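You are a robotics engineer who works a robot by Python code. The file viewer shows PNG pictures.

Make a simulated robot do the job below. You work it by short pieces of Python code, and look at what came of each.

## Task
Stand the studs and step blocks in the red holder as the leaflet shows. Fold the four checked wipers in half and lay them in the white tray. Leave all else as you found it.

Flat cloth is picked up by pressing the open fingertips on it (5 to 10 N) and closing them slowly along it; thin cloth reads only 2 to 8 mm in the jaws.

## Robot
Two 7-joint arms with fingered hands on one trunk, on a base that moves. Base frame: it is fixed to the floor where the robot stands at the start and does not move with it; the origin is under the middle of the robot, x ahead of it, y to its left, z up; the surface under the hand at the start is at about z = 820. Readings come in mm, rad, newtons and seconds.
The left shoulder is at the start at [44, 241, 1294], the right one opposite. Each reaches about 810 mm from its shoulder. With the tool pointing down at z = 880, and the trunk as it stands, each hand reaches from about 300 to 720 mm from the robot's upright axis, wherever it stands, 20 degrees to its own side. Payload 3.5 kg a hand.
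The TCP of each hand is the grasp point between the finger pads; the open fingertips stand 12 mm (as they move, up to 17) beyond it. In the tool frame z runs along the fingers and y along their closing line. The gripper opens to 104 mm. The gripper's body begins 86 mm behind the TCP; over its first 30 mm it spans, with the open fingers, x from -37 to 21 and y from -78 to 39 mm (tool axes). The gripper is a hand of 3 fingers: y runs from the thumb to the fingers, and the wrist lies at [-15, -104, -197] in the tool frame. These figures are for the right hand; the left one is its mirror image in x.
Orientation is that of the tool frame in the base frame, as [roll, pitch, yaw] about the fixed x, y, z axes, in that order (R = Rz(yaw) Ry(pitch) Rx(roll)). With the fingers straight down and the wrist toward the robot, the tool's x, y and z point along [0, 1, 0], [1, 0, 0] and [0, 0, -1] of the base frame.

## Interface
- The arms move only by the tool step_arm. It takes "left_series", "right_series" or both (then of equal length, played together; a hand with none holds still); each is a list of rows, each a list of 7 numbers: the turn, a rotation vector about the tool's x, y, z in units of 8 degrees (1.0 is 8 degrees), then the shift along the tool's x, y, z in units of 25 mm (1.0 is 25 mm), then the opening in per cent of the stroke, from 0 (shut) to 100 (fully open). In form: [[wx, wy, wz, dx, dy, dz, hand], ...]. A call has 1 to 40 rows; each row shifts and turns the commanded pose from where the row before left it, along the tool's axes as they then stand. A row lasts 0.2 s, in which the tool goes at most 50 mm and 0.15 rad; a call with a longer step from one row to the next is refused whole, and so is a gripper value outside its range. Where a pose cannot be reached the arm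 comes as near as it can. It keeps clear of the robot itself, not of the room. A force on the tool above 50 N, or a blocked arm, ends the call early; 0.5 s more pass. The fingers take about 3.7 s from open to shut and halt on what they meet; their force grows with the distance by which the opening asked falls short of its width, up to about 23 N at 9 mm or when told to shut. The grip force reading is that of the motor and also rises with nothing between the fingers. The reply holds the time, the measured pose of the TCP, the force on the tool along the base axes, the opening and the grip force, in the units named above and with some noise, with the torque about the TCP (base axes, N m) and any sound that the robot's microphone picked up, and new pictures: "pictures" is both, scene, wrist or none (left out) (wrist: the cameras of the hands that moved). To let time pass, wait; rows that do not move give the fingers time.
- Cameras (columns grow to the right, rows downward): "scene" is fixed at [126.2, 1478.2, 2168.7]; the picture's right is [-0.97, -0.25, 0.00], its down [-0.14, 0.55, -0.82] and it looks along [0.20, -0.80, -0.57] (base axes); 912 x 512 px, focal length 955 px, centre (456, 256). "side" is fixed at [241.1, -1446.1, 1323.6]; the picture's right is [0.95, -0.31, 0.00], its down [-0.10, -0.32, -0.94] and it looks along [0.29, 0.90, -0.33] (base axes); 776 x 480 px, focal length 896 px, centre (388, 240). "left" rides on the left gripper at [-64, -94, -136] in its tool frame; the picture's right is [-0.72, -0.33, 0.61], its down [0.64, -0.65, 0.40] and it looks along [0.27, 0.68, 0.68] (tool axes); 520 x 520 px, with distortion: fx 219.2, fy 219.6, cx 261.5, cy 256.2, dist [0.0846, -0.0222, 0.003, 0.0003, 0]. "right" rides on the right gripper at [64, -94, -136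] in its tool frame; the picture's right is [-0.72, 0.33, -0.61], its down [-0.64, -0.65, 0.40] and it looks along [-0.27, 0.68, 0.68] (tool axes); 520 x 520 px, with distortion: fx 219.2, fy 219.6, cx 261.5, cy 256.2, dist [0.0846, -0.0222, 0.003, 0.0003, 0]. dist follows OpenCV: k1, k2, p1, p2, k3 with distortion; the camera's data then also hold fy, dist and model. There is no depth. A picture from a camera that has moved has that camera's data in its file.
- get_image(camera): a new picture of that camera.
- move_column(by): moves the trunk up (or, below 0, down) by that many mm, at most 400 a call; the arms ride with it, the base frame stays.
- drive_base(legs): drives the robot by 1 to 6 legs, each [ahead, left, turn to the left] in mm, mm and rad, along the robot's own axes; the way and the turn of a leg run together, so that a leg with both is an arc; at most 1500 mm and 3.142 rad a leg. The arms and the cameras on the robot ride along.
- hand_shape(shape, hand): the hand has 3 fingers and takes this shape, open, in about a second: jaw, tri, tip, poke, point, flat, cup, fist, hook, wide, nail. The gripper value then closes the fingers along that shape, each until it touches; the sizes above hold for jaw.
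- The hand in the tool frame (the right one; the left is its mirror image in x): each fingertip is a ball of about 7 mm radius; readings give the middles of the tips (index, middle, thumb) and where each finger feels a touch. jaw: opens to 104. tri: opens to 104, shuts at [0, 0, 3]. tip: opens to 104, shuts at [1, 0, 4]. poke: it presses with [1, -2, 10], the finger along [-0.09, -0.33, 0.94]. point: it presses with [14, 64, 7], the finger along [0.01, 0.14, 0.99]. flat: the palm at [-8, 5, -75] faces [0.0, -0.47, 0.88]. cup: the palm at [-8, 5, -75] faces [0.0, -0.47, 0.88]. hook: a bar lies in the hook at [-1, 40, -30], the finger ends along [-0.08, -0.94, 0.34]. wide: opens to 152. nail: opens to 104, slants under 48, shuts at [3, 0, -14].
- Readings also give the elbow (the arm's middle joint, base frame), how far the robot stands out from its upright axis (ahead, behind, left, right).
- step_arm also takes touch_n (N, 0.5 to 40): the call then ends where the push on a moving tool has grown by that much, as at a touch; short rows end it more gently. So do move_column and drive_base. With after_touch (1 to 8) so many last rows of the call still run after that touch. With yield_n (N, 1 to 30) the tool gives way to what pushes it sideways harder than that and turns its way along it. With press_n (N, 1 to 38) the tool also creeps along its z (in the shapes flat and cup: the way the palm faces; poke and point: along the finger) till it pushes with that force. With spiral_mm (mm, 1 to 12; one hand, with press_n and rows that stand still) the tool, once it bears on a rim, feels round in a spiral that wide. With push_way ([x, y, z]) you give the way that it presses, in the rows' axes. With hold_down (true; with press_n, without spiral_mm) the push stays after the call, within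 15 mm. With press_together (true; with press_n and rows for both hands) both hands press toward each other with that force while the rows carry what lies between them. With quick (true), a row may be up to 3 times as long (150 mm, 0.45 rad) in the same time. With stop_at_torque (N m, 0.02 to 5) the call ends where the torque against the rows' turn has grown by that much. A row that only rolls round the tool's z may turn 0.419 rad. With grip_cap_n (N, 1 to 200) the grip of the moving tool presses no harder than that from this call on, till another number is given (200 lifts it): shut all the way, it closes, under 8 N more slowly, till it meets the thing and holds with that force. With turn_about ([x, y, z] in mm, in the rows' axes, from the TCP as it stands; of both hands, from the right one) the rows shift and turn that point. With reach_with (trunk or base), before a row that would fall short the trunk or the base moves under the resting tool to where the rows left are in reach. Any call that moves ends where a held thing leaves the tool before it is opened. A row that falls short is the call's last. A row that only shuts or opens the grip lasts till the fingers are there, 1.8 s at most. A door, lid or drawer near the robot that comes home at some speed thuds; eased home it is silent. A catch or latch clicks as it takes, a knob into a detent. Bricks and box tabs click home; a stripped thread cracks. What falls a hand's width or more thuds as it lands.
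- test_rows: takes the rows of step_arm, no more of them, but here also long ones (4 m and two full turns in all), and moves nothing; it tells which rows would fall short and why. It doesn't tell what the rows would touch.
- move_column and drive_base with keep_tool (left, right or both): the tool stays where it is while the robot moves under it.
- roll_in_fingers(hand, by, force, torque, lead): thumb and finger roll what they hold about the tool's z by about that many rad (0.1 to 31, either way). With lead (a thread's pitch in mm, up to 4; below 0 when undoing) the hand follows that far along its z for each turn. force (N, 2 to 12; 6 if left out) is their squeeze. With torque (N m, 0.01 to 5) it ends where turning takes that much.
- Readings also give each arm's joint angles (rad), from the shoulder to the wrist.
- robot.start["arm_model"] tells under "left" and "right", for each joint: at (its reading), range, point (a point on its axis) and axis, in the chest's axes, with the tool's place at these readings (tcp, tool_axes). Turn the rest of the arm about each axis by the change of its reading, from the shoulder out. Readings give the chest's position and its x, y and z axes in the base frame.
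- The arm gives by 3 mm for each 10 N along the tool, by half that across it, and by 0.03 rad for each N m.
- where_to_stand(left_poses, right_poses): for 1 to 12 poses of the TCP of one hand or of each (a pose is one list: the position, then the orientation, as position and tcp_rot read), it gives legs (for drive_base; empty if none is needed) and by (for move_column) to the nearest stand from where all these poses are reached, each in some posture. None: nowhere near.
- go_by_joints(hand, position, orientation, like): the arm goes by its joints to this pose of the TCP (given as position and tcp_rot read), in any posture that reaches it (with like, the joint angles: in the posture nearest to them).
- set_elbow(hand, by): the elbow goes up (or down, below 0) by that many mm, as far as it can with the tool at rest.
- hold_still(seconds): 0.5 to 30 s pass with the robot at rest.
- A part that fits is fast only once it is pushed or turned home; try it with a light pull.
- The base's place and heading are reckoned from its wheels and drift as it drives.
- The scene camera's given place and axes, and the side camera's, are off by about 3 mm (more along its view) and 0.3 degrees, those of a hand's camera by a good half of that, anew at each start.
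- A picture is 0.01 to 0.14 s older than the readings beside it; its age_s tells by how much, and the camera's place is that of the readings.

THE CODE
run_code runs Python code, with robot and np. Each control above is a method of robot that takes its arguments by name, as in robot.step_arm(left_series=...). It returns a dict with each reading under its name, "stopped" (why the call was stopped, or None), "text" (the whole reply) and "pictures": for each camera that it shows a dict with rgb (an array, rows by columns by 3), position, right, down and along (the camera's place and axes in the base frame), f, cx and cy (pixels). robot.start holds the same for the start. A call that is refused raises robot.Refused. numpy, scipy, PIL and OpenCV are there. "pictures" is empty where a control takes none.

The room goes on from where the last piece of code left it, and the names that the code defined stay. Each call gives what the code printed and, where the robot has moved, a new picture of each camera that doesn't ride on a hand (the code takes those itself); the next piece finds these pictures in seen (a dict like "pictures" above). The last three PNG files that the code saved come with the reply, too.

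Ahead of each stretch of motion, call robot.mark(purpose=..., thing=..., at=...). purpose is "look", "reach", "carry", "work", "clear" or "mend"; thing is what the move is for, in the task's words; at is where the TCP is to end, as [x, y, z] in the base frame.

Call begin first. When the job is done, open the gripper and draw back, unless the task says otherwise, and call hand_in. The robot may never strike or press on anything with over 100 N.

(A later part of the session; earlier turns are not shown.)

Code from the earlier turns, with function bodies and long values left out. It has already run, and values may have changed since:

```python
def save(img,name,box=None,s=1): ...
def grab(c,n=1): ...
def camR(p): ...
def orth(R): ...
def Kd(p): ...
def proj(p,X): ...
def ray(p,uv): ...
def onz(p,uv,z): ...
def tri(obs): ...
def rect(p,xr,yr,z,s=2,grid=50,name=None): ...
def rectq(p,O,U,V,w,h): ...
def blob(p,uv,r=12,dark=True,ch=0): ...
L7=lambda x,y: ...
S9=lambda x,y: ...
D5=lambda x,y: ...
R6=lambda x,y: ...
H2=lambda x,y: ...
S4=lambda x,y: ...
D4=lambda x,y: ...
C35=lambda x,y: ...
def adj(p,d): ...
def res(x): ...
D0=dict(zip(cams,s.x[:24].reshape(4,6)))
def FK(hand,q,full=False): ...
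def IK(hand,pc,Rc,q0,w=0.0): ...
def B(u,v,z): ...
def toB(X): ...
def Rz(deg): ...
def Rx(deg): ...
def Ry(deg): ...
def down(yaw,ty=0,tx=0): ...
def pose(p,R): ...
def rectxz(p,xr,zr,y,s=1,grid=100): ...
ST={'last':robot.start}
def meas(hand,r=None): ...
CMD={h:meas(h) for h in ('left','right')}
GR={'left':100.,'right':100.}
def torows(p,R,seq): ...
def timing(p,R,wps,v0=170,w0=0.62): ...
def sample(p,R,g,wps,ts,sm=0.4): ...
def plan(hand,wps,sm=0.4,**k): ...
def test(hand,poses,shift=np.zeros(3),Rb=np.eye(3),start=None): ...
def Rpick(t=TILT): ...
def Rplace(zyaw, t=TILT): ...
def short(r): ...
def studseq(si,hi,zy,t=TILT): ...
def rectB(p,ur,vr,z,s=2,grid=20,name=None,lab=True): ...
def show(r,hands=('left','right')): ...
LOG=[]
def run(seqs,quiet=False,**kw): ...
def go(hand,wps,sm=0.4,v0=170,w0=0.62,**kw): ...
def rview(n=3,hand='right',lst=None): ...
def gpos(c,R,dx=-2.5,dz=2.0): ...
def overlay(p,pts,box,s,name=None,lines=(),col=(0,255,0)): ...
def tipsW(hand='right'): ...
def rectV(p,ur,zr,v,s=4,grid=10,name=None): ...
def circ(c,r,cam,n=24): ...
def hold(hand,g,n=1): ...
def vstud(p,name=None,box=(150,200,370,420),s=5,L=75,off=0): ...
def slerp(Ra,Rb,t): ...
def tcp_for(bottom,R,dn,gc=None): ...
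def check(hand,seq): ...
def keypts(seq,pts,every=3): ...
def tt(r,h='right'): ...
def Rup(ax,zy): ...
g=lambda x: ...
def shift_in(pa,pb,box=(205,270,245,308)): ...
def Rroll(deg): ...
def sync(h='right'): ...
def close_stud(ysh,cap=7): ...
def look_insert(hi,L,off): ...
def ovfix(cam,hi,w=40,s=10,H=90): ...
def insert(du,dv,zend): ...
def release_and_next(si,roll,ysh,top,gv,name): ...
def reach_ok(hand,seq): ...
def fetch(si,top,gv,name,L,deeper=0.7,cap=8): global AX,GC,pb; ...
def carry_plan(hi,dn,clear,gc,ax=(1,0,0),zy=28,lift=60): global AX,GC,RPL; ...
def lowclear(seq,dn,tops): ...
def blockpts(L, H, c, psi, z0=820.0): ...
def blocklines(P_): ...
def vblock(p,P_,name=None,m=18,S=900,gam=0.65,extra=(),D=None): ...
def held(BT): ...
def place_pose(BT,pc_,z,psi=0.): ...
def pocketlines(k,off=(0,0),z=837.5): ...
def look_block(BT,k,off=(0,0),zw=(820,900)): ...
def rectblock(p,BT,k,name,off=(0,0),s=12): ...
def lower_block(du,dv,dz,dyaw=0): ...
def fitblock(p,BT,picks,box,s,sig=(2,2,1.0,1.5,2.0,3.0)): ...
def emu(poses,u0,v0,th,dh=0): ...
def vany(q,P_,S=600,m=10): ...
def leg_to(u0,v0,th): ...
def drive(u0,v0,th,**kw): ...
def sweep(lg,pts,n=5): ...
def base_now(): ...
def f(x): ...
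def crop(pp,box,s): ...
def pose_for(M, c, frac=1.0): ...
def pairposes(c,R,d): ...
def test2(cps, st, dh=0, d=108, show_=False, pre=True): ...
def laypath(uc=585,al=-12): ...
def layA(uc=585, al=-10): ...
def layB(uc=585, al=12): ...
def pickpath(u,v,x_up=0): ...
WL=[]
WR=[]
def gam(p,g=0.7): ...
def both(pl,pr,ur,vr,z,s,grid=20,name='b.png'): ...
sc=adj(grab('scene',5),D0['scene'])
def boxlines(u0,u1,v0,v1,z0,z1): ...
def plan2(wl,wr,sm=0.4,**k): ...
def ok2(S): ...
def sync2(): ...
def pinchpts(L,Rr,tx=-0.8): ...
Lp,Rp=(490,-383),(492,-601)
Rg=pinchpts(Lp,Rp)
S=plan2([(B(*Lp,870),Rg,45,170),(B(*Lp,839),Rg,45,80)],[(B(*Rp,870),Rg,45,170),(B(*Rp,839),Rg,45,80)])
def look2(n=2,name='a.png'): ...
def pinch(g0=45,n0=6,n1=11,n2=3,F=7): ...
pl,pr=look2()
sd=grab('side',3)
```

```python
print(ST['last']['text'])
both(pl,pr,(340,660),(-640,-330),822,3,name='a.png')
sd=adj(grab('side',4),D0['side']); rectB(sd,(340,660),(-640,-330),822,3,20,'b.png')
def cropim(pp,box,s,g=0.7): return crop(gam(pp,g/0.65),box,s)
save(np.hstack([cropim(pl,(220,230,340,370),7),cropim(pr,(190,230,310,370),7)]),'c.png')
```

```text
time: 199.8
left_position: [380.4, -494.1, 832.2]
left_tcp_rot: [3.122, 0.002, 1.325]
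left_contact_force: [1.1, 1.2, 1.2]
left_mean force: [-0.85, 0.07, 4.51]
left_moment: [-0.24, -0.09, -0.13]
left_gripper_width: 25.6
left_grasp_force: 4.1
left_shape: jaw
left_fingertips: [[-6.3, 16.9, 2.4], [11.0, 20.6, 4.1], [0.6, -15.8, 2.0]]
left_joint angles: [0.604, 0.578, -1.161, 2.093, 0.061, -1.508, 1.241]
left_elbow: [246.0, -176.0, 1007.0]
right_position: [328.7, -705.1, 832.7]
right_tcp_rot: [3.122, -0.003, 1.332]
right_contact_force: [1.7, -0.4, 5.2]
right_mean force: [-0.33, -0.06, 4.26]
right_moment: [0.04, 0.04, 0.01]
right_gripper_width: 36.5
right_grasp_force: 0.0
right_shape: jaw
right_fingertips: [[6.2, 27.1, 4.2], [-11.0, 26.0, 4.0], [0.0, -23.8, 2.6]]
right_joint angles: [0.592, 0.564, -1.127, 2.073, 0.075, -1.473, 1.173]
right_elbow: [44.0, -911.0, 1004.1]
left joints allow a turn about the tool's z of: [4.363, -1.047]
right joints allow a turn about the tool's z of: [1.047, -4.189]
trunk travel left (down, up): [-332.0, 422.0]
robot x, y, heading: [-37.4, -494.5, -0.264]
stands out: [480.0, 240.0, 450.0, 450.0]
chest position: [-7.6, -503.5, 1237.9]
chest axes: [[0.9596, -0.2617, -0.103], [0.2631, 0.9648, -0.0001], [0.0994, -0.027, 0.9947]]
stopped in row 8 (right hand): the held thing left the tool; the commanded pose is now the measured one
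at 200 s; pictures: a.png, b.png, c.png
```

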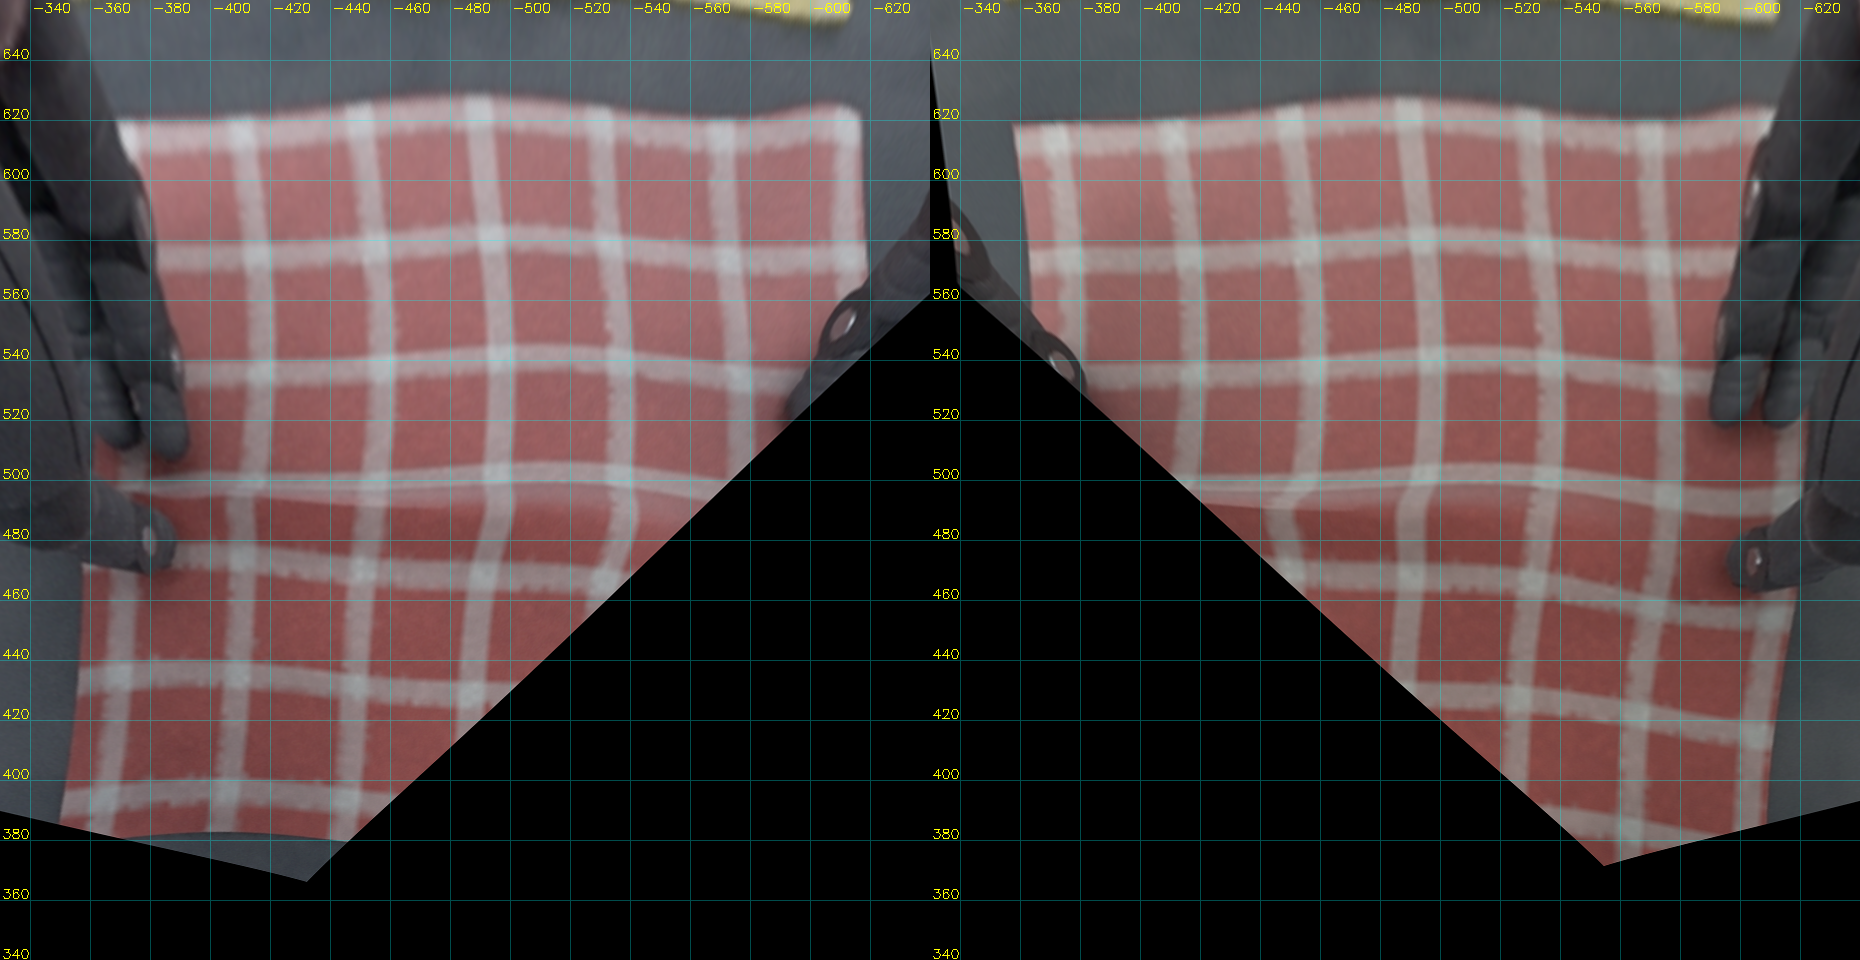

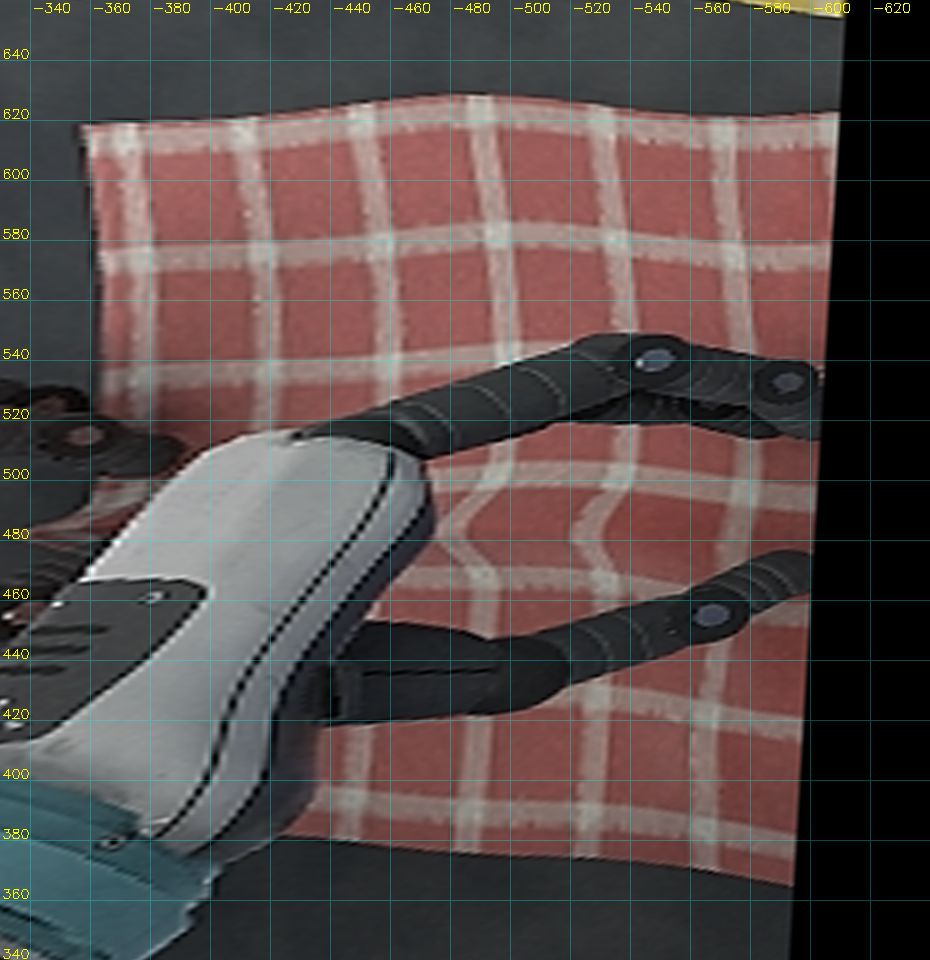

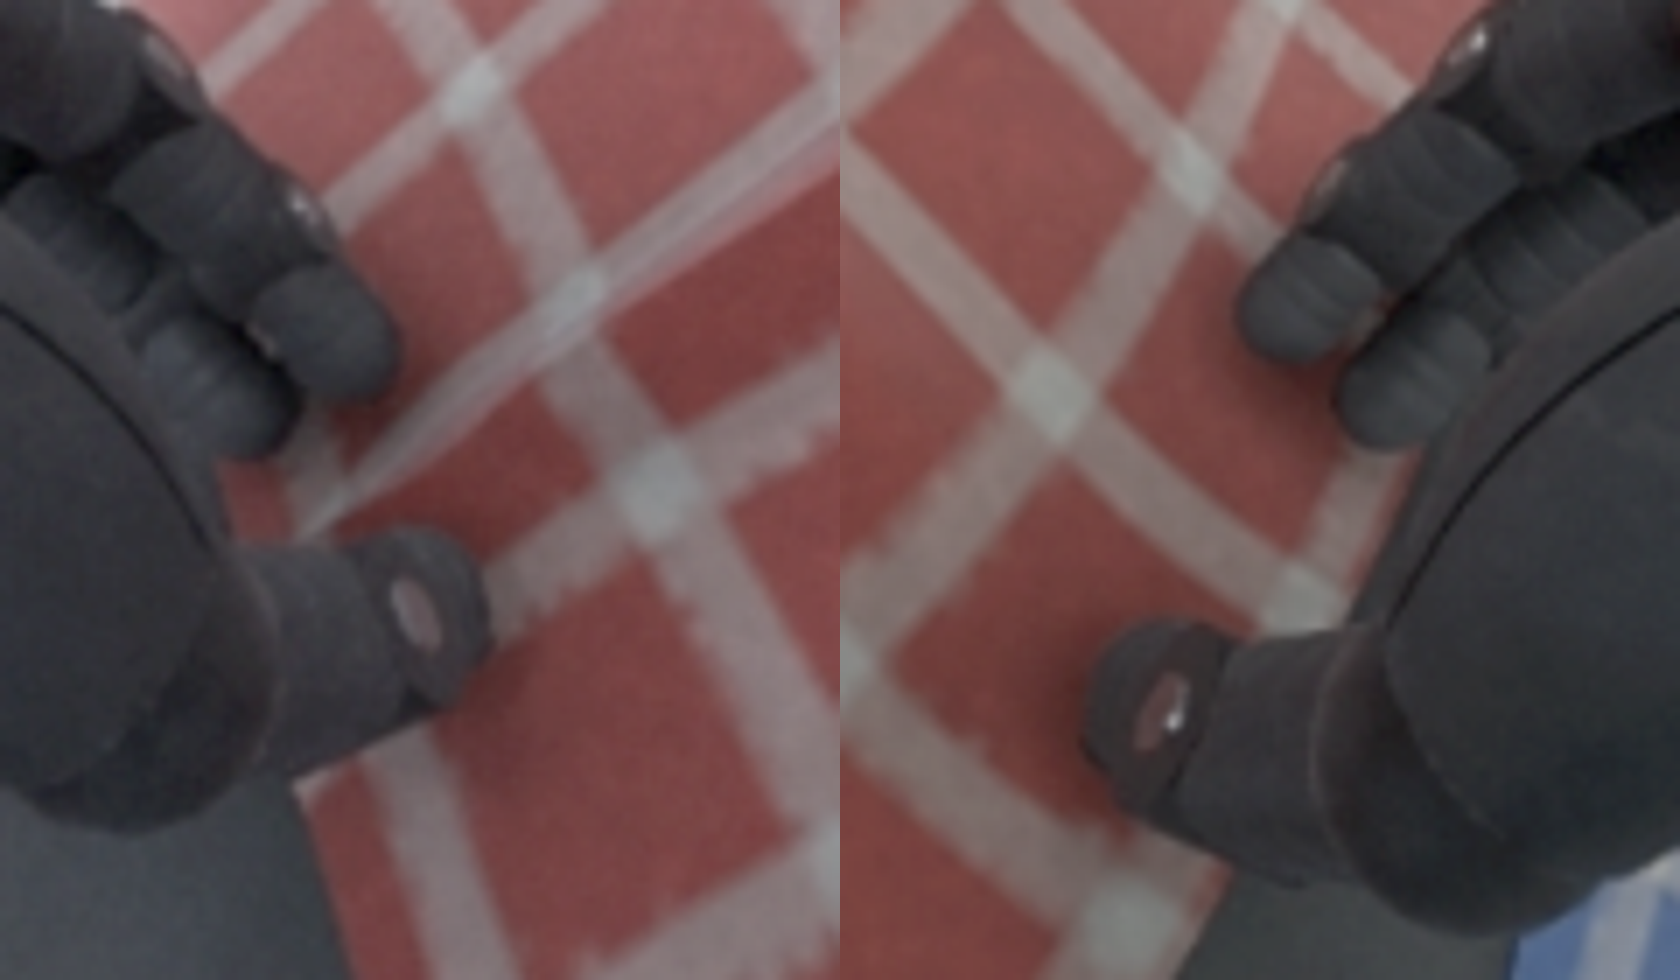

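```python
for r_ in LOG:
    f=r_['right_contact_force']
    if abs(f[2])>2.0 or r_['stopped']:
        print(r_['time'],np.round(toB(np.array(r_['right_position'])),1),f,'w',r_['right_gripper_width'],r_['right_fingertips'],r_.get('right_touch'),(r_['stopped'] or '')[:70])
sd=adj(grab('side',6),D0['side'])
save(sd,'a.png',(215,335,305,395),18)
save(sd,'b.png',(170,400,310,480),12)
sc=adj(grab('scene',6),D0['scene']); save(sc,'c.png',(495,185,615,275),12)
```

```text
14.4 [479.4   6.1 948. ] [-0.7, 1.4, -0.1] w 0.0 [[5.8, 7.4, 3.7], [-11.9, 4.6, 3.4], [0.0, -5.6, 2.3]] None stopped in row 13 (right hand): the held thing left the tool; the comm
20.7 [500.7  87.3 832.3] [-0.3, -0.2, 0.1] w 21.4 [[5.5, 17.7, 3.1], [-10.7, 18.4, 3.9], [0.5, -19.1, 2.9]] [None, None, [4.1, -22.0, 11.7]] stopped in row 7 (right hand): the force on the tool changed by as muc
22.7 [499.1  89.5 832.5] [0.1, 0.5, 2.4] w 3.8 [[6.1, 7.5, 4.1], [-10.7, 8.5, 3.6], [-0.2, -12.3, 3.0]] [[5.9, 3.8, 5.1], [-10.9, 3.2, 5.0], [1.1, -9.7, 6.7]] 
40.2 [556.9 178.3 840.2] [-0.3, -0.2, 2.3] w 22.4 [[6.4, 16.6, 2.6], [-10.8, 18.7, 3.7], [0.5, -17.9, 3.5]] [None, None, [4.2, -21.9, 12.2]] 
65.1 [ 491.2 -127.6  909.2] [-0.1, 2.1, -1.9] w 7.7 [[6.6, 10.2, 4.2], [-12.3, 11.4, 3.9], [1.6, -11.3, 2.8]] [[6.9, 6.9, 4.6], [-12.1, 5.6, 4.6], [1.4, -5.2, 3.9]] stopped in row 6 (right hand): the force on the tool changed by as muc
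119.9 [ 489.7 -260.1  895.6] [-0.9, 2.1, -2.2] w 13.1 [[6.1, 10.6, 2.4], [-10.8, 11.9, 3.4], [0.2, -11.6, 2.2]] [[6.3, 5.4, 2.7], [-9.7, 5.6, 2.7], [0.5, -6.3, 2.5]] 
136.6 [ 418.5 -227.1  875.3] [0.0, 0.3, -5.0] w 18.2 [[6.3, 15.5, 4.2], [-11.3, 15.6, 4.3], [-1.4, -17.8, 2.7]] [[5.7, 10.6, 3.9], [-10.8, 12.3, 4.6], [0.2, -13.6, 2.9]] 
138.5 [ 420.1 -227.6  866.1] [0.2, -0.6, -3.4] w 18.2 [[6.0, 15.4, 4.6], [-11.3, 15.6, 4.3], [-1.4, -17.8, 2.7]] [[6.4, 10.8, 3.7], [-11.0, 11.4, 4.3], [-0.2, -14.0, 3.0]] stopped in row 7 (right hand): the force on the tool changed by as muc
141.4 [ 420.1 -227.8  859.9] [-0.2, 0.5, -4.2] w 18.2 [[6.0, 15.4, 4.6], [-11.3, 15.6, 4.3], [-0.4, -19.3, 3.5]] [[6.3, 11.5, 3.9], [-11.0, 11.1, 2.8], [-0.2, -14.8, 3.6]] stopped in row 12 (right hand): the force on the tool changed by as mu
157.8 [ 417.1 -140.2  871.2] [0.4, -0.5, -2.8] w 19.2 [[6.3, 14.9, 4.3], [-9.9, 17.5, 4.0], [0.8, -17.9, 3.0]] [[5.7, 10.9, 3.8], [-11.4, 11.8, 4.0], [1.7, -14.2, 2.8]] 
160.5 [ 417.4 -138.9  854.9] [-0.1, -0.3, -1.3] w 19.8 [[7.2, 16.5, 4.6], [-11.3, 17.5, 4.2], [-0.2, -18.3, 2.5]] [[7.2, 12.3, 4.4], [-11.9, 11.7, 2.7], [0.1, -12.9, 2.9]] stopped in row 10 (right hand): the force on the tool changed by as mu
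185.9 [414.5 -54.3 855.5] [-1.1, 0.2, 0.2] w 25.0 [[5.9, 17.9, 4.0], [-10.7, 19.3, 2.9], [-1.1, -22.7, 3.4]] [[6.1, 12.4, 4.1], [-11.2, 13.7, 3.2], [-1.0, -16.7, 2.8]] stopped in row 6 (right hand): the force on the tool changed by as muc
199.8 [ 494.2 -600.8  832.7] [1.7, -0.4, 5.2] w 36.5 [[6.2, 27.1, 4.2], [-11.0, 26.0, 4.0], [0.0, -23.8, 2.6]] None stopped in row 8 (right hand): the held thing left the tool; the comma
at 200 s; pictures: a.png, b.png, c.png
```

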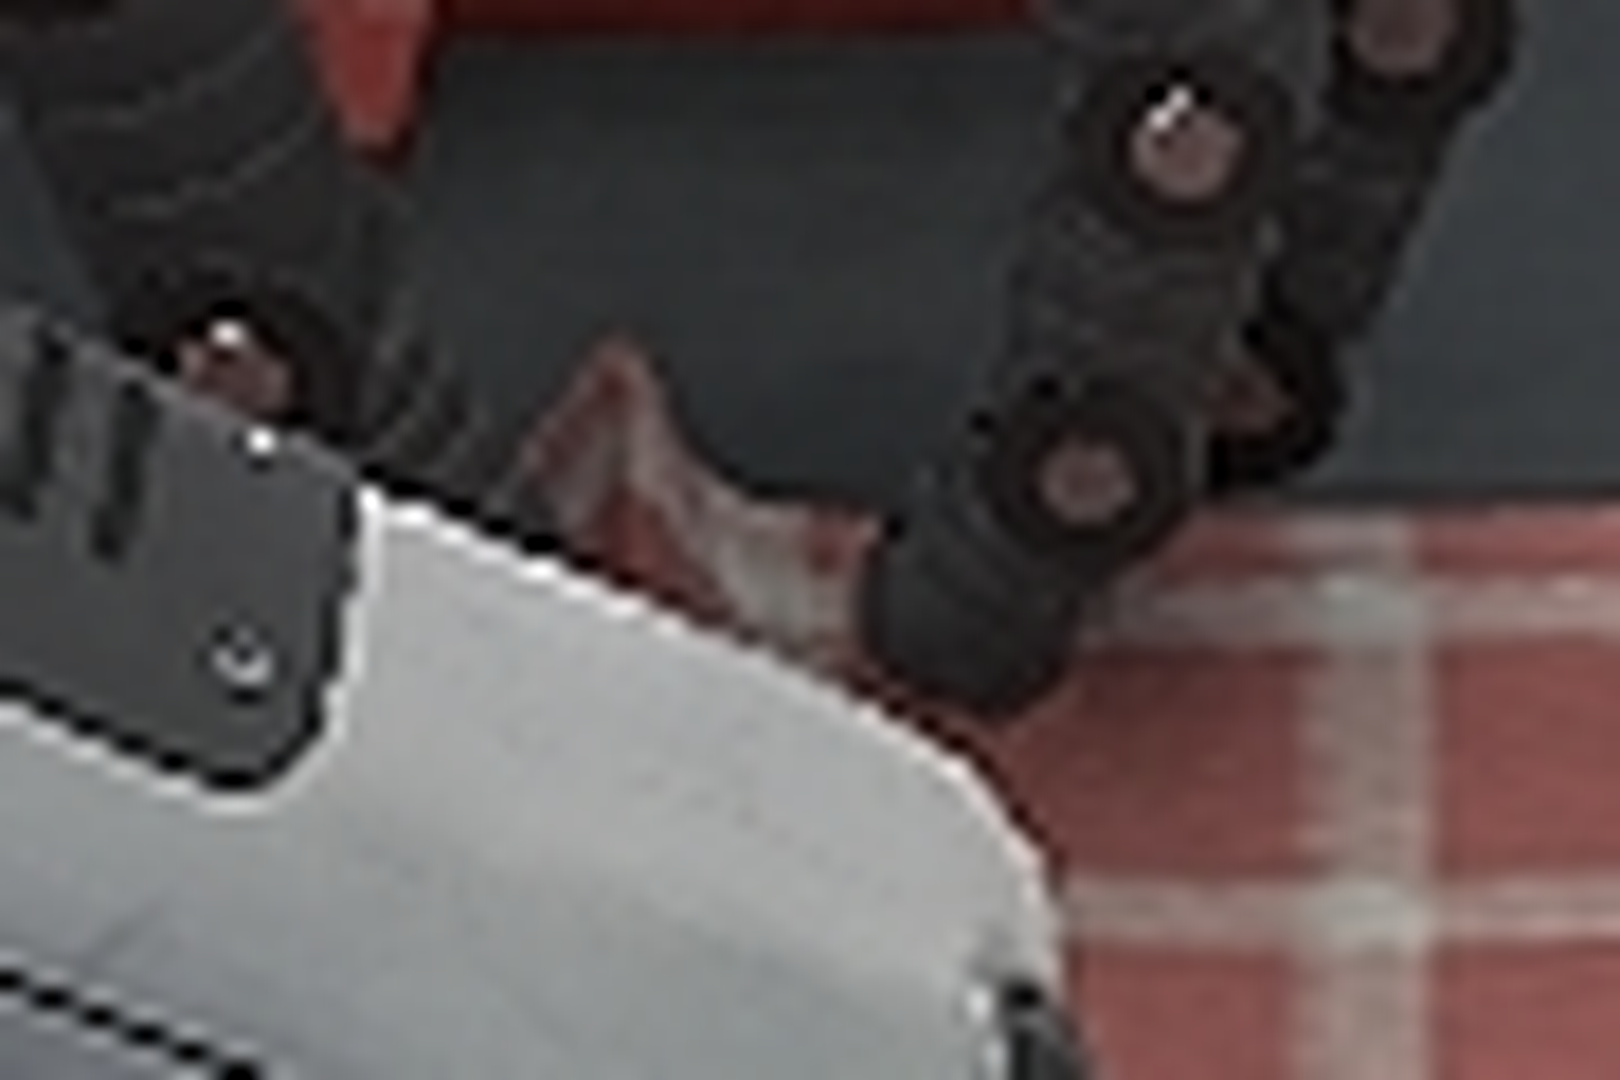

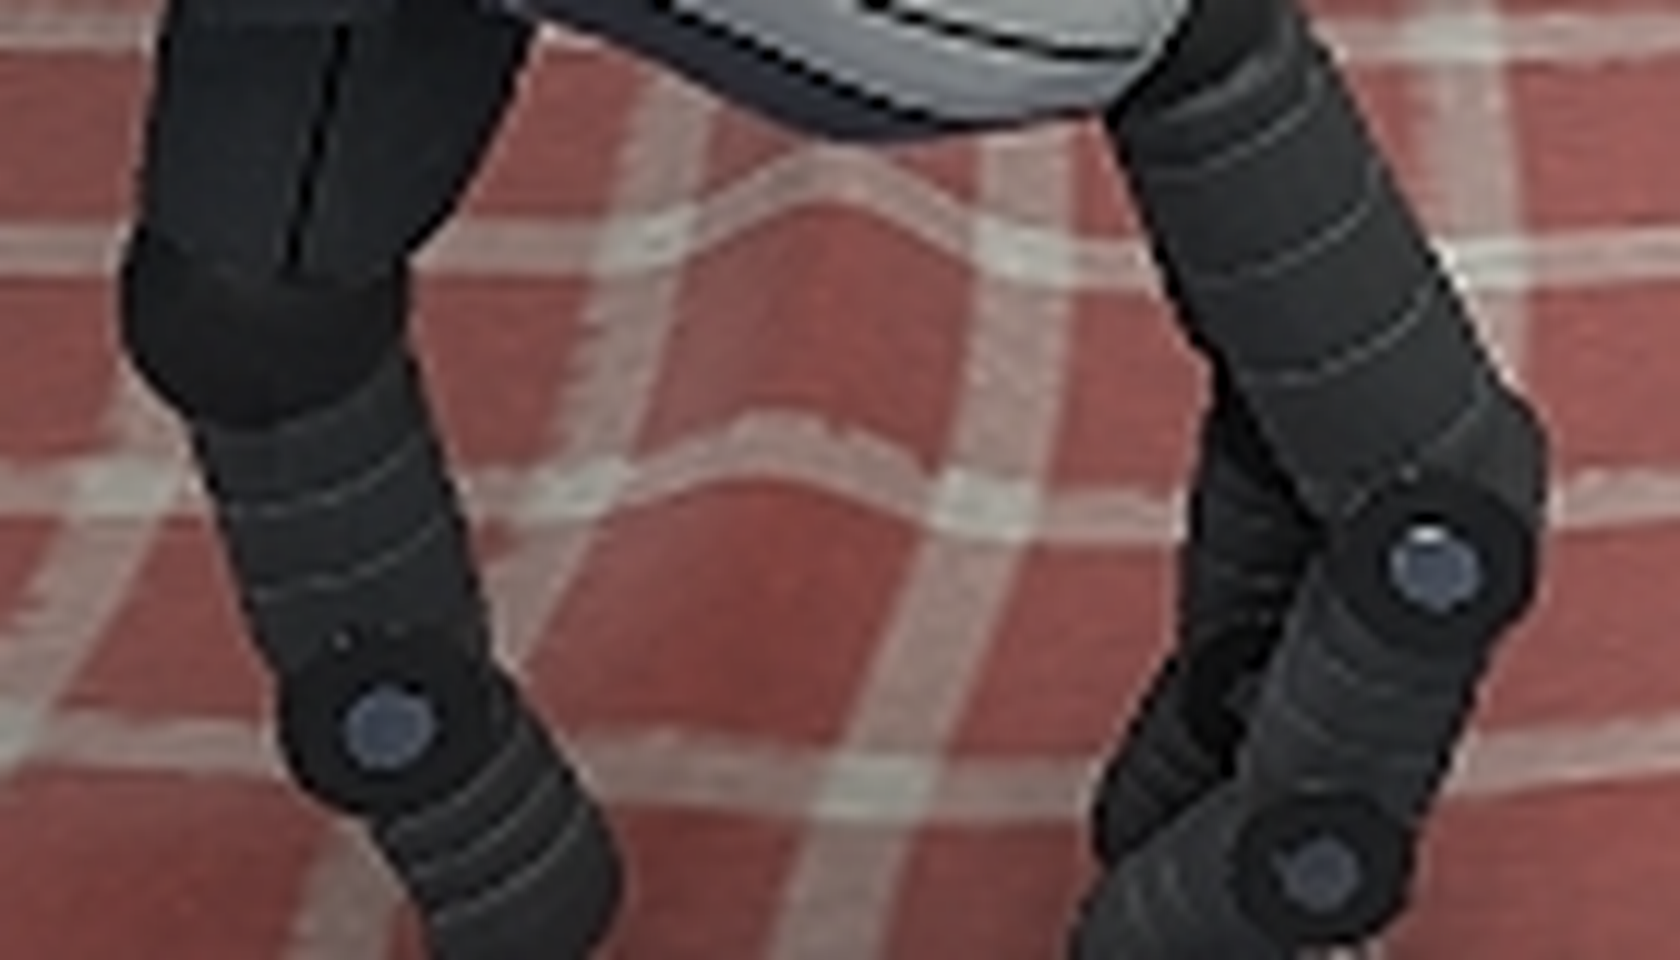

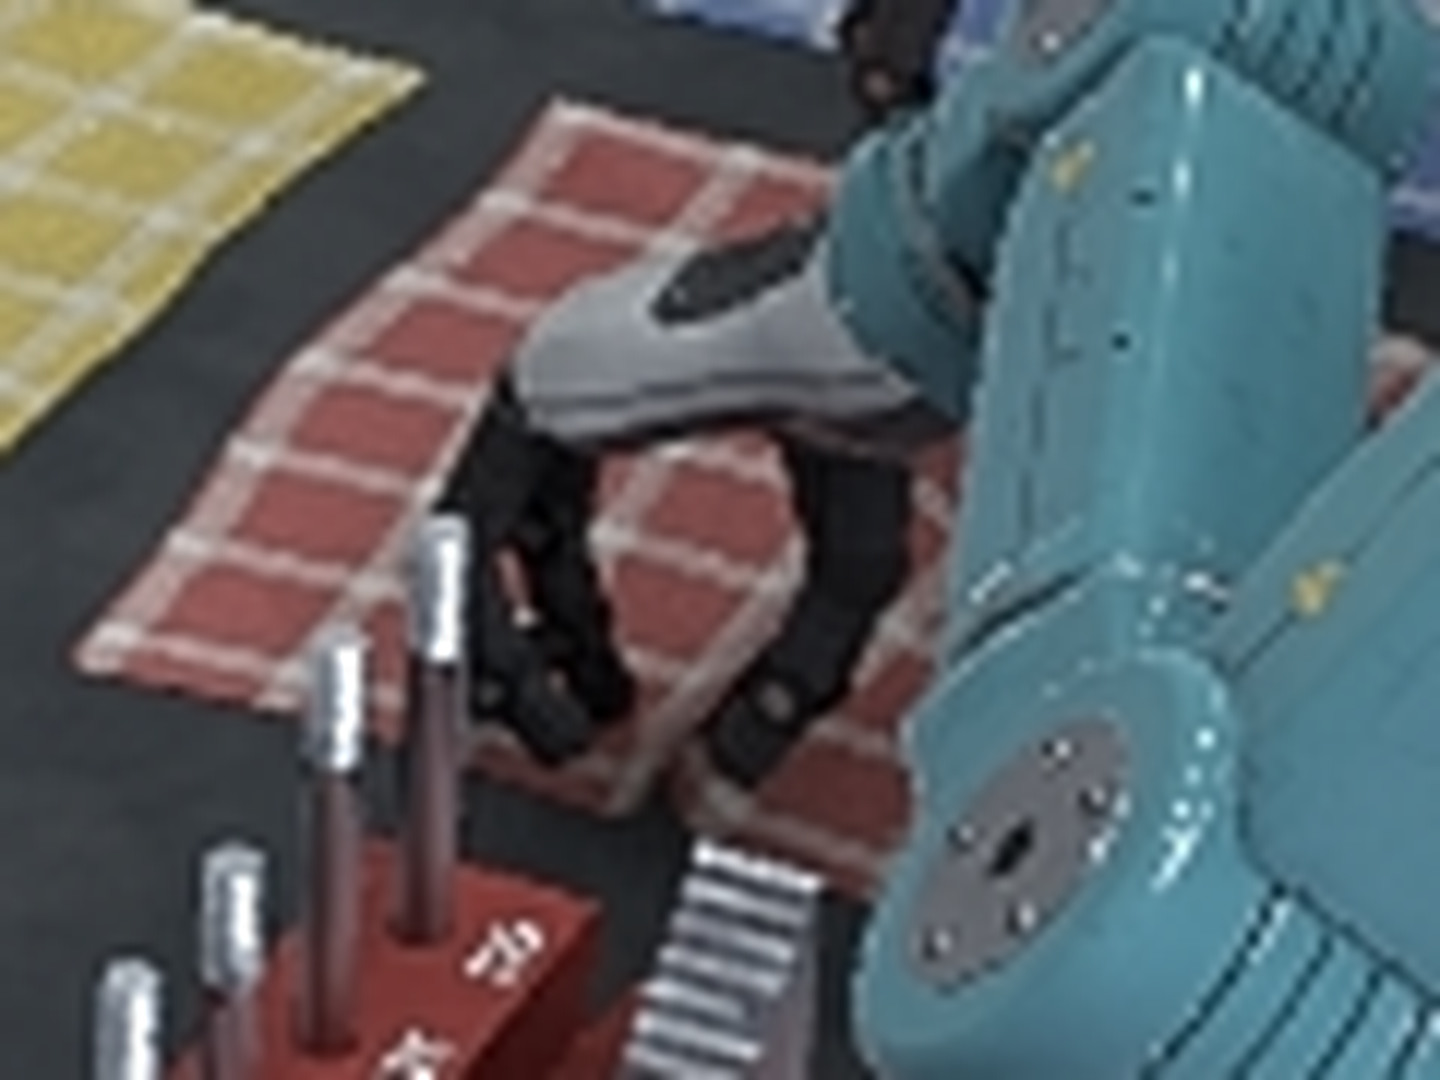

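```python
sync2(); GR['left']=25.6/1.04; GR['right']=36.5/1.04
Rg=pinchpts(Lp,Rp,2.0)
robot.mark(purpose='mend',thing='red checked wiper',at=list(map(float,B(492,-601,835.5))))
S=plan2([(B(491.7,-383.5,835.5),Rg,GR['left'],15,0.2),(B(500,-383.5,835.5),Rg,37,30,0.4)],[(B(493.5,-601,835.5),Rg,GR['right'],15,0.2),(B(491,-601,835.5),Rg,42,30,0.4)],sm=0.2)
r=run(S)
pl,pr=look2(name='c.png')
both(pl,pr,(340,660),(-640,-330),822,3,name='a.png')
save(np.hstack([cropim(pl,(220,230,340,370),7),cropim(pr,(190,230,310,370),7)]),'b.png')
print({h:[toB(x).round(1).tolist() for x in tipsW(h)] for h in ('left','right')})
```

```text
t 201.3 stopped: None base [-37.5, -494.5, -0.264] chest [-7.5, -503.5, 1237.9]
  left B [ 499.57 -383.37  834.1 ] err [-0.39  0.24 -1.4 ] [-0.02 -0.11  0.16] F [0.5, 0.1, -0.9] w 39.7 gf 0.1 elb [253.0, -182.0, 1010.0]
    q [0.635, 0.56, -1.127, 2.054, 0.155, -1.518, 1.201] tips [[-6.0, 25.7, 3.5], [10.5, 27.2, 3.9], [-0.6, -27.0, 2.6]]
  right B [ 490.28 -601.38  834.1 ] err [-0.8  -0.19 -1.4 ] [ 0.1   0.11 -0.25] F [0.7, 0.7, 0.8] w 41.6 gf 0.0 elb [49.0, -911.0, 1006.0]
    q [0.607, 0.557, -1.108, 2.07, 0.148, -1.506, 1.15] tips [[5.6, 29.9, 4.0], [-11.3, 28.8, 4.9], [0.5, -30.5, 3.1]]
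  > left joints allow a turn about the tool's z of: [4.189, -0.698]
  > right joints allow a turn about the tool's z of: [0.698, -4.189]
{'left': [[525.2, -389.2, 829.7], [526.5, -372.7, 829.2], [472.5, -384.1, 832.4]], 'right': [[519.9, -595.4, 829.0], [519.0, -612.3, 828.1], [459.7, -601.3, 832.1]]}
at 201 s; pictures: scene, side, c.png, a.png, b.png
```

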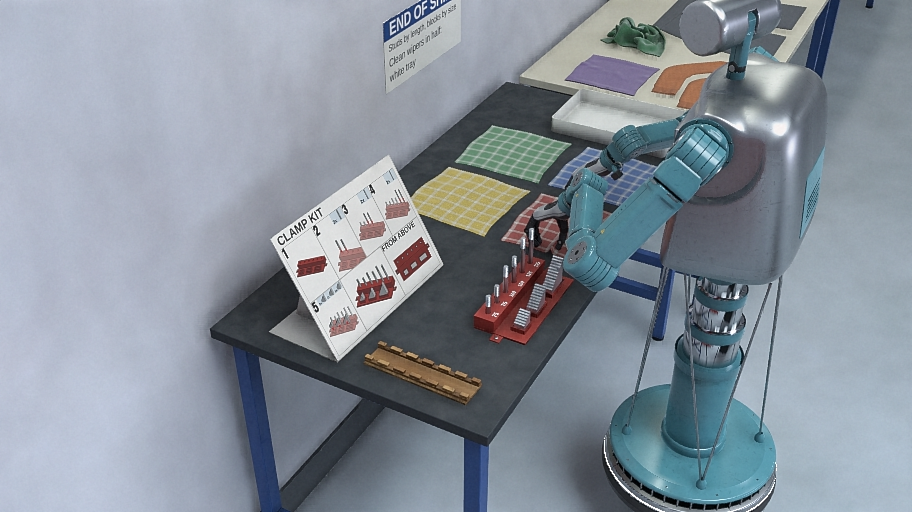

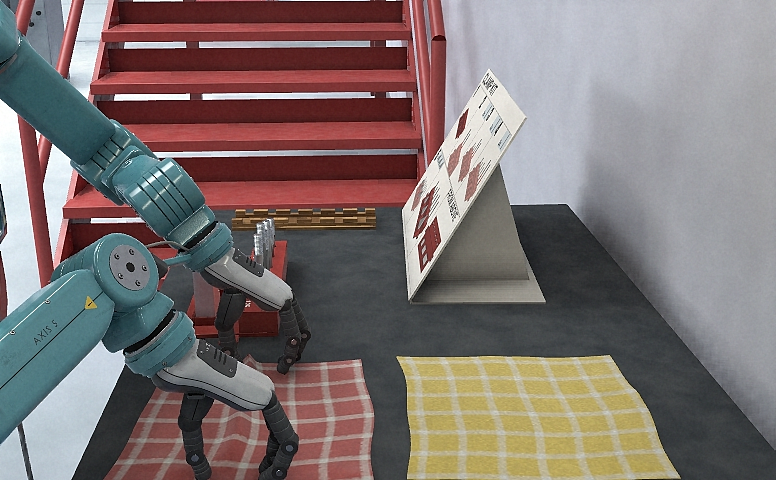

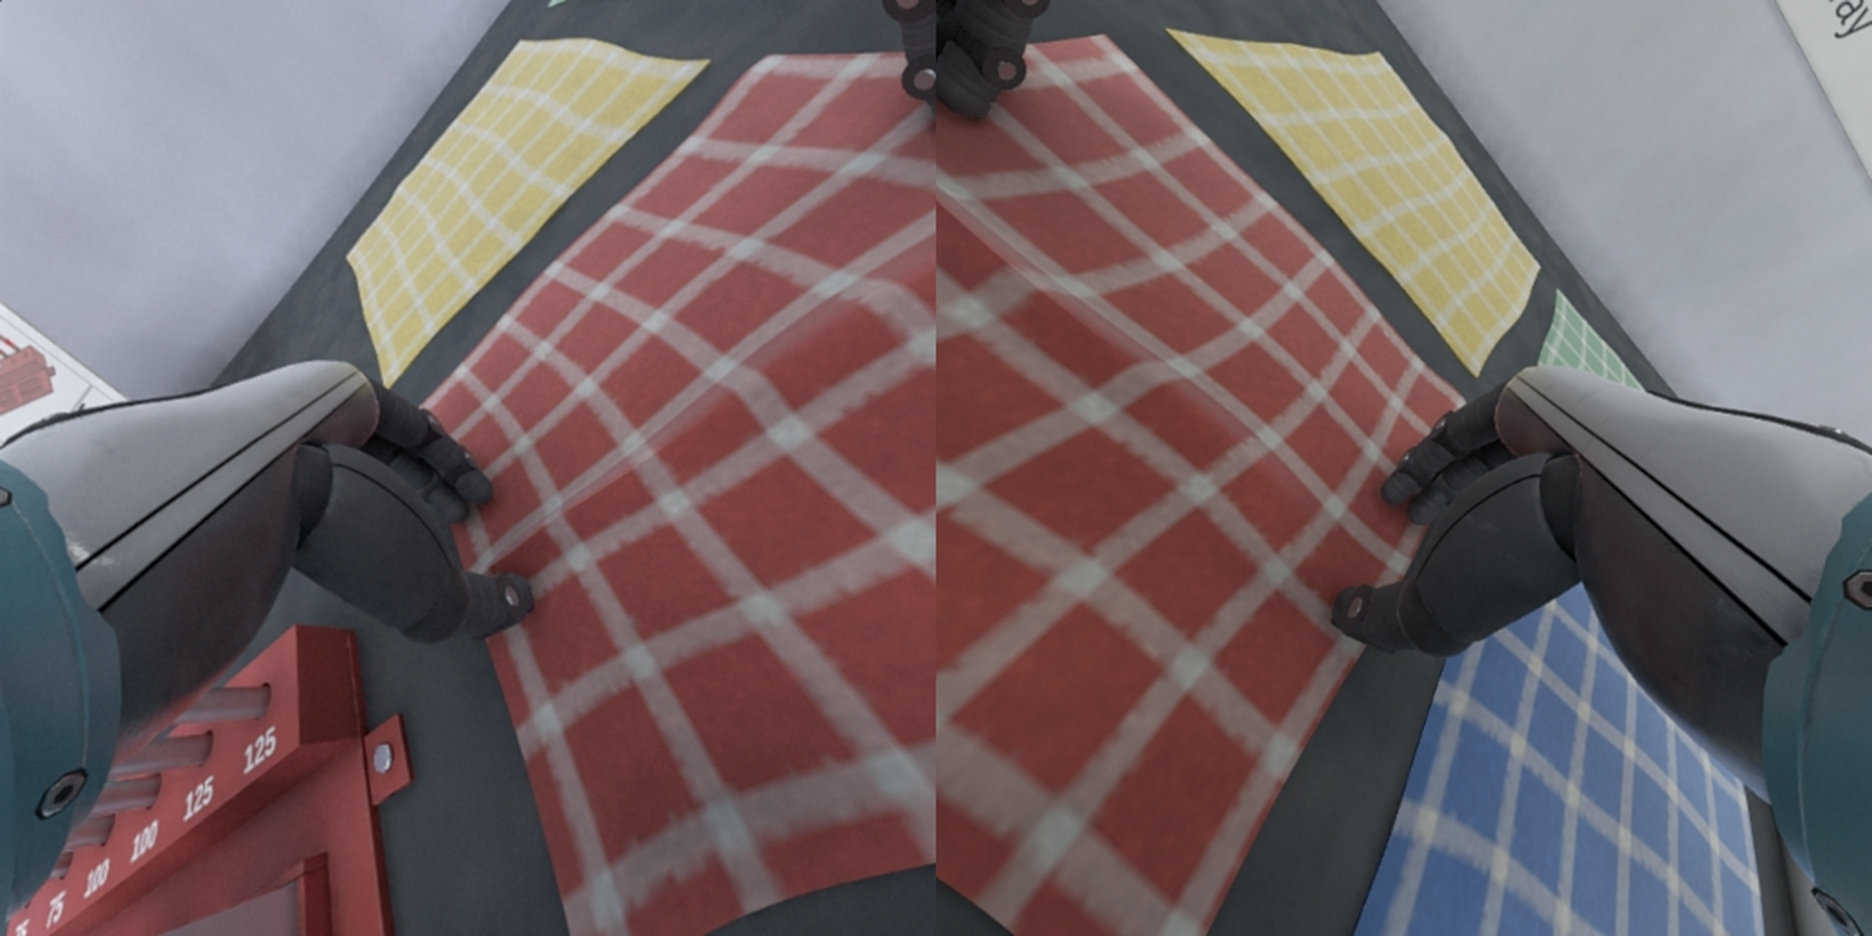

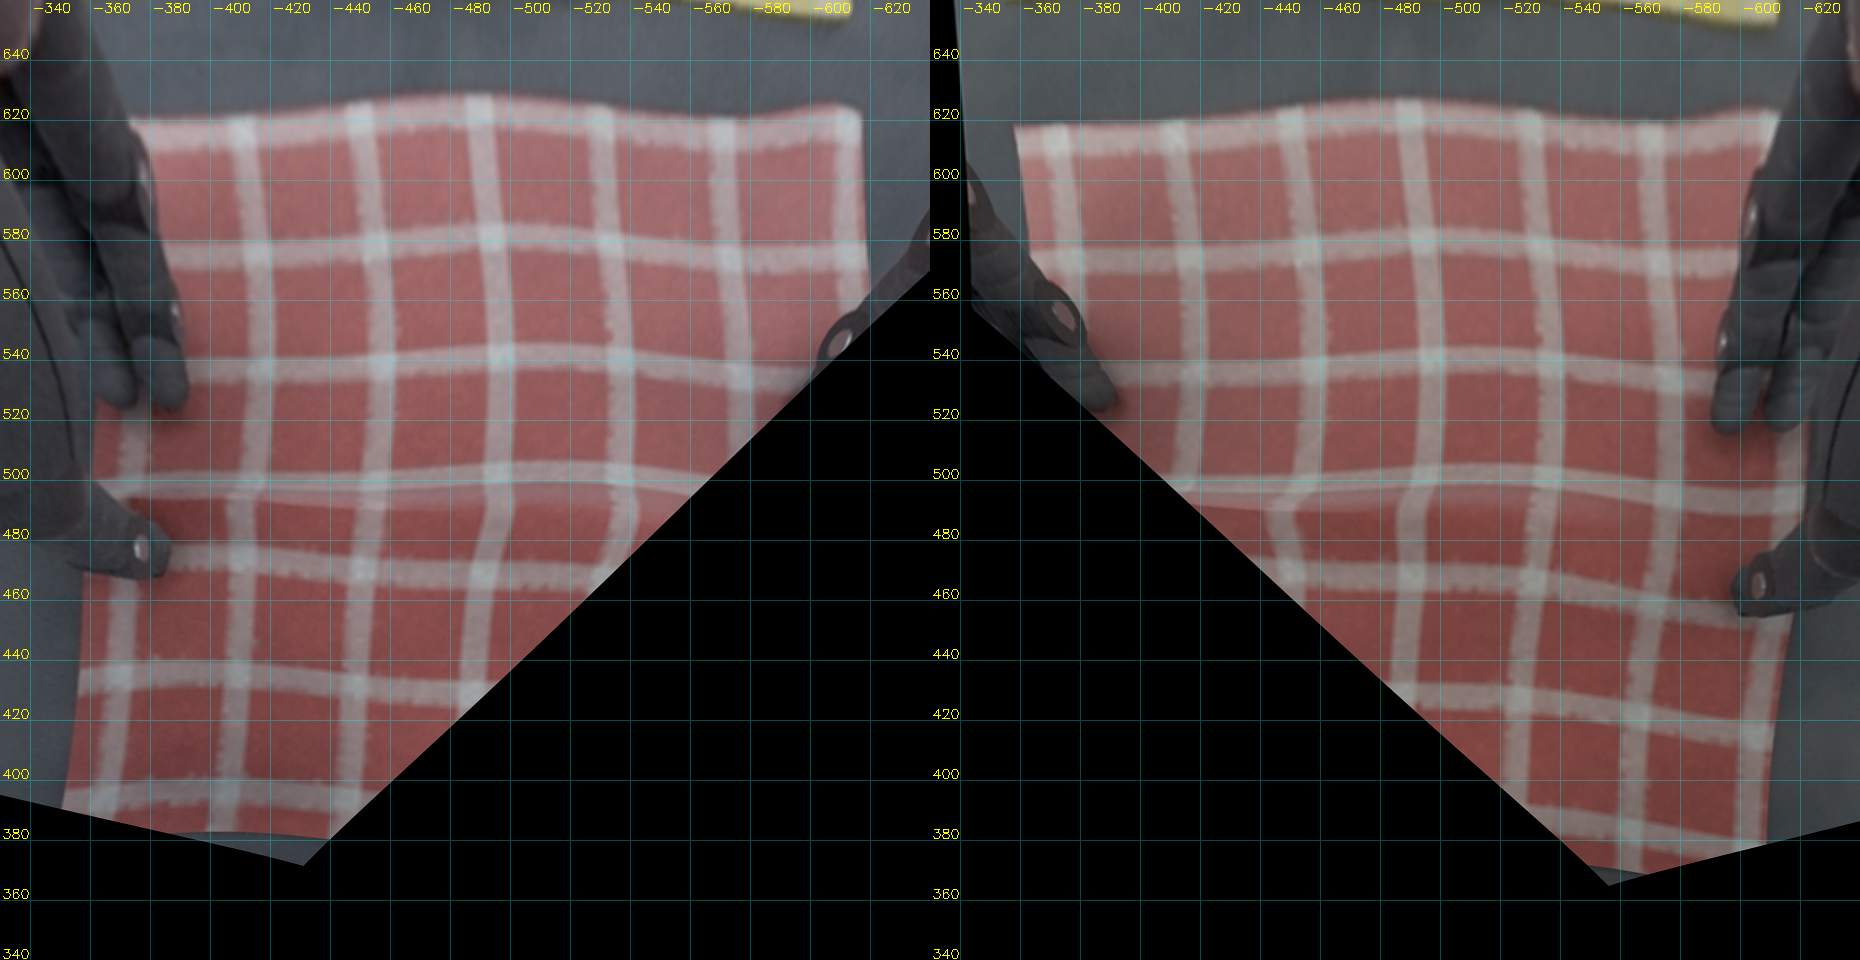

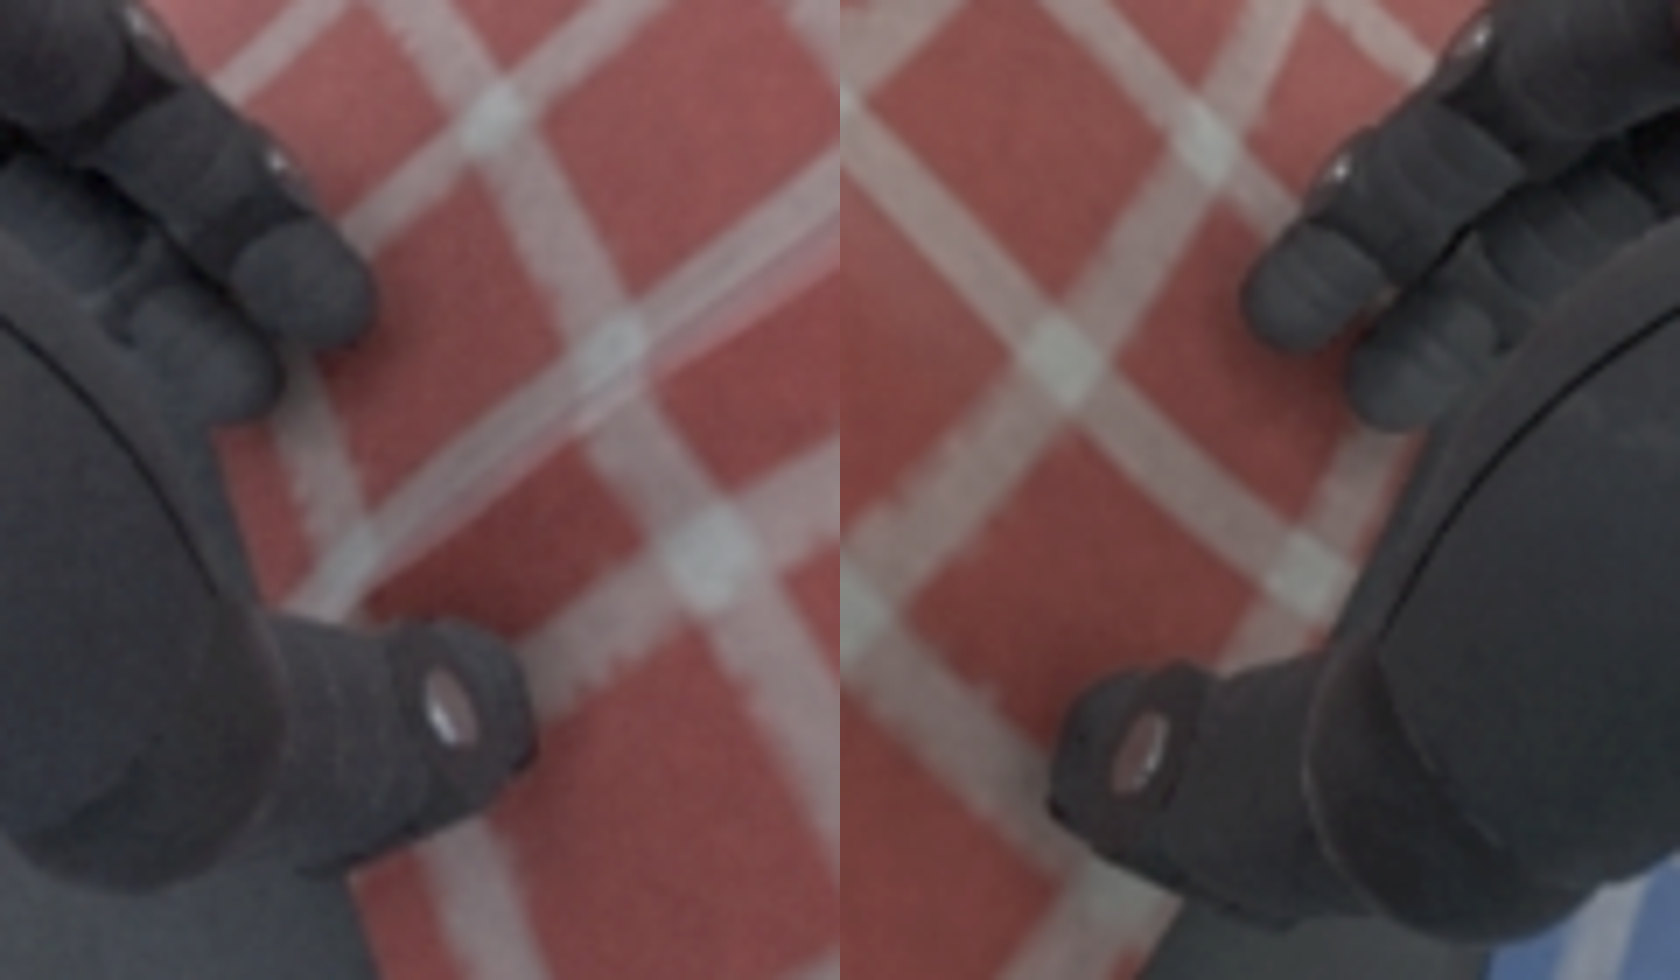

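```python
def pinch(n0=5,n1=10,n2=3,F=9,gend=0):
    a={}
    for h in ('left','right'):
        g0=GR[h]; gs=[g0]*n0+list(np.linspace(g0,gend,n1+1)[1:])+[gend]*n2
        a[h+'_series']=[[0,0,0,0,0,0,float(g)] for g in gs]
    r=robot.step_arm(**a,press_n=F,pictures='none'); ST['last']=r; LOG.append(r)
    for h in ('left','right'): GR[h]=float(gend) if not r['stopped'] else r[h+'_gripper_width']/1.04
    show(r); print([r.get(h+'_mean force') for h in ('left','right')]); sync2(); return r
robot.mark(purpose='work',thing='red checked wiper',at=list(map(float,B(492,-601,832))))
r=pinch()
pl,pr=look2(name='c.png')
both(pl,pr,(340,660),(-640,-330),822,3,name='a.png')
sd=grab('side',3); save(sd,'b.png',(80,250,440,480),4)
```

```text
t 205.5 stopped: stopped in row 12 (right hand): the held thing left the tool; the commanded pose is now the measured one base [-37.6, -494.5, -0.264] chest [-7.5, -503.6, 1237.7]
  left B [ 500.93 -383.84  832.2 ] err [ 0.81 -0.56 -3.3 ] [-0.42 -0.17  0.05] F [0.4, -0.1, -0.3] w 10.2 gf 9.9 elb [252.0, -182.0, 1008.0]
    q [0.628, 0.557, -1.124, 2.047, 0.141, -1.51, 1.201] tips [[-6.6, 8.3, 1.9], [11.5, 9.8, 2.1], [-1.3, -3.3, -0.3]]
  right B [ 493.62 -601.55  831.6 ] err [ 2.4  -1.19 -3.9 ] [-0.88 -0.12 -0.24] F [0.0, -0.4, 0.7] w 12.2 gf 17.6 elb [48.0, -910.0, 1005.0]
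    q [0.602, 0.555, -1.112, 2.059, 0.124, -1.491, 1.15] tips [[6.3, 7.6, 1.6], [-10.9, 17.9, 1.6], [0.2, -1.6, 0.2]]
  > left joints allow a turn about the tool's z of: [4.189, -0.698]
  > right joints allow a turn about the tool's z of: [1.047, -4.189]
  > stopped in row 12 (right hand): the held thing left the tool; the commanded pose is now the measured one
[[1.74, 0.91, 8.54], [2.23, -1.06, 7.9]]
at 206 s; pictures: scene, side, c.png, a.png, b.png
```

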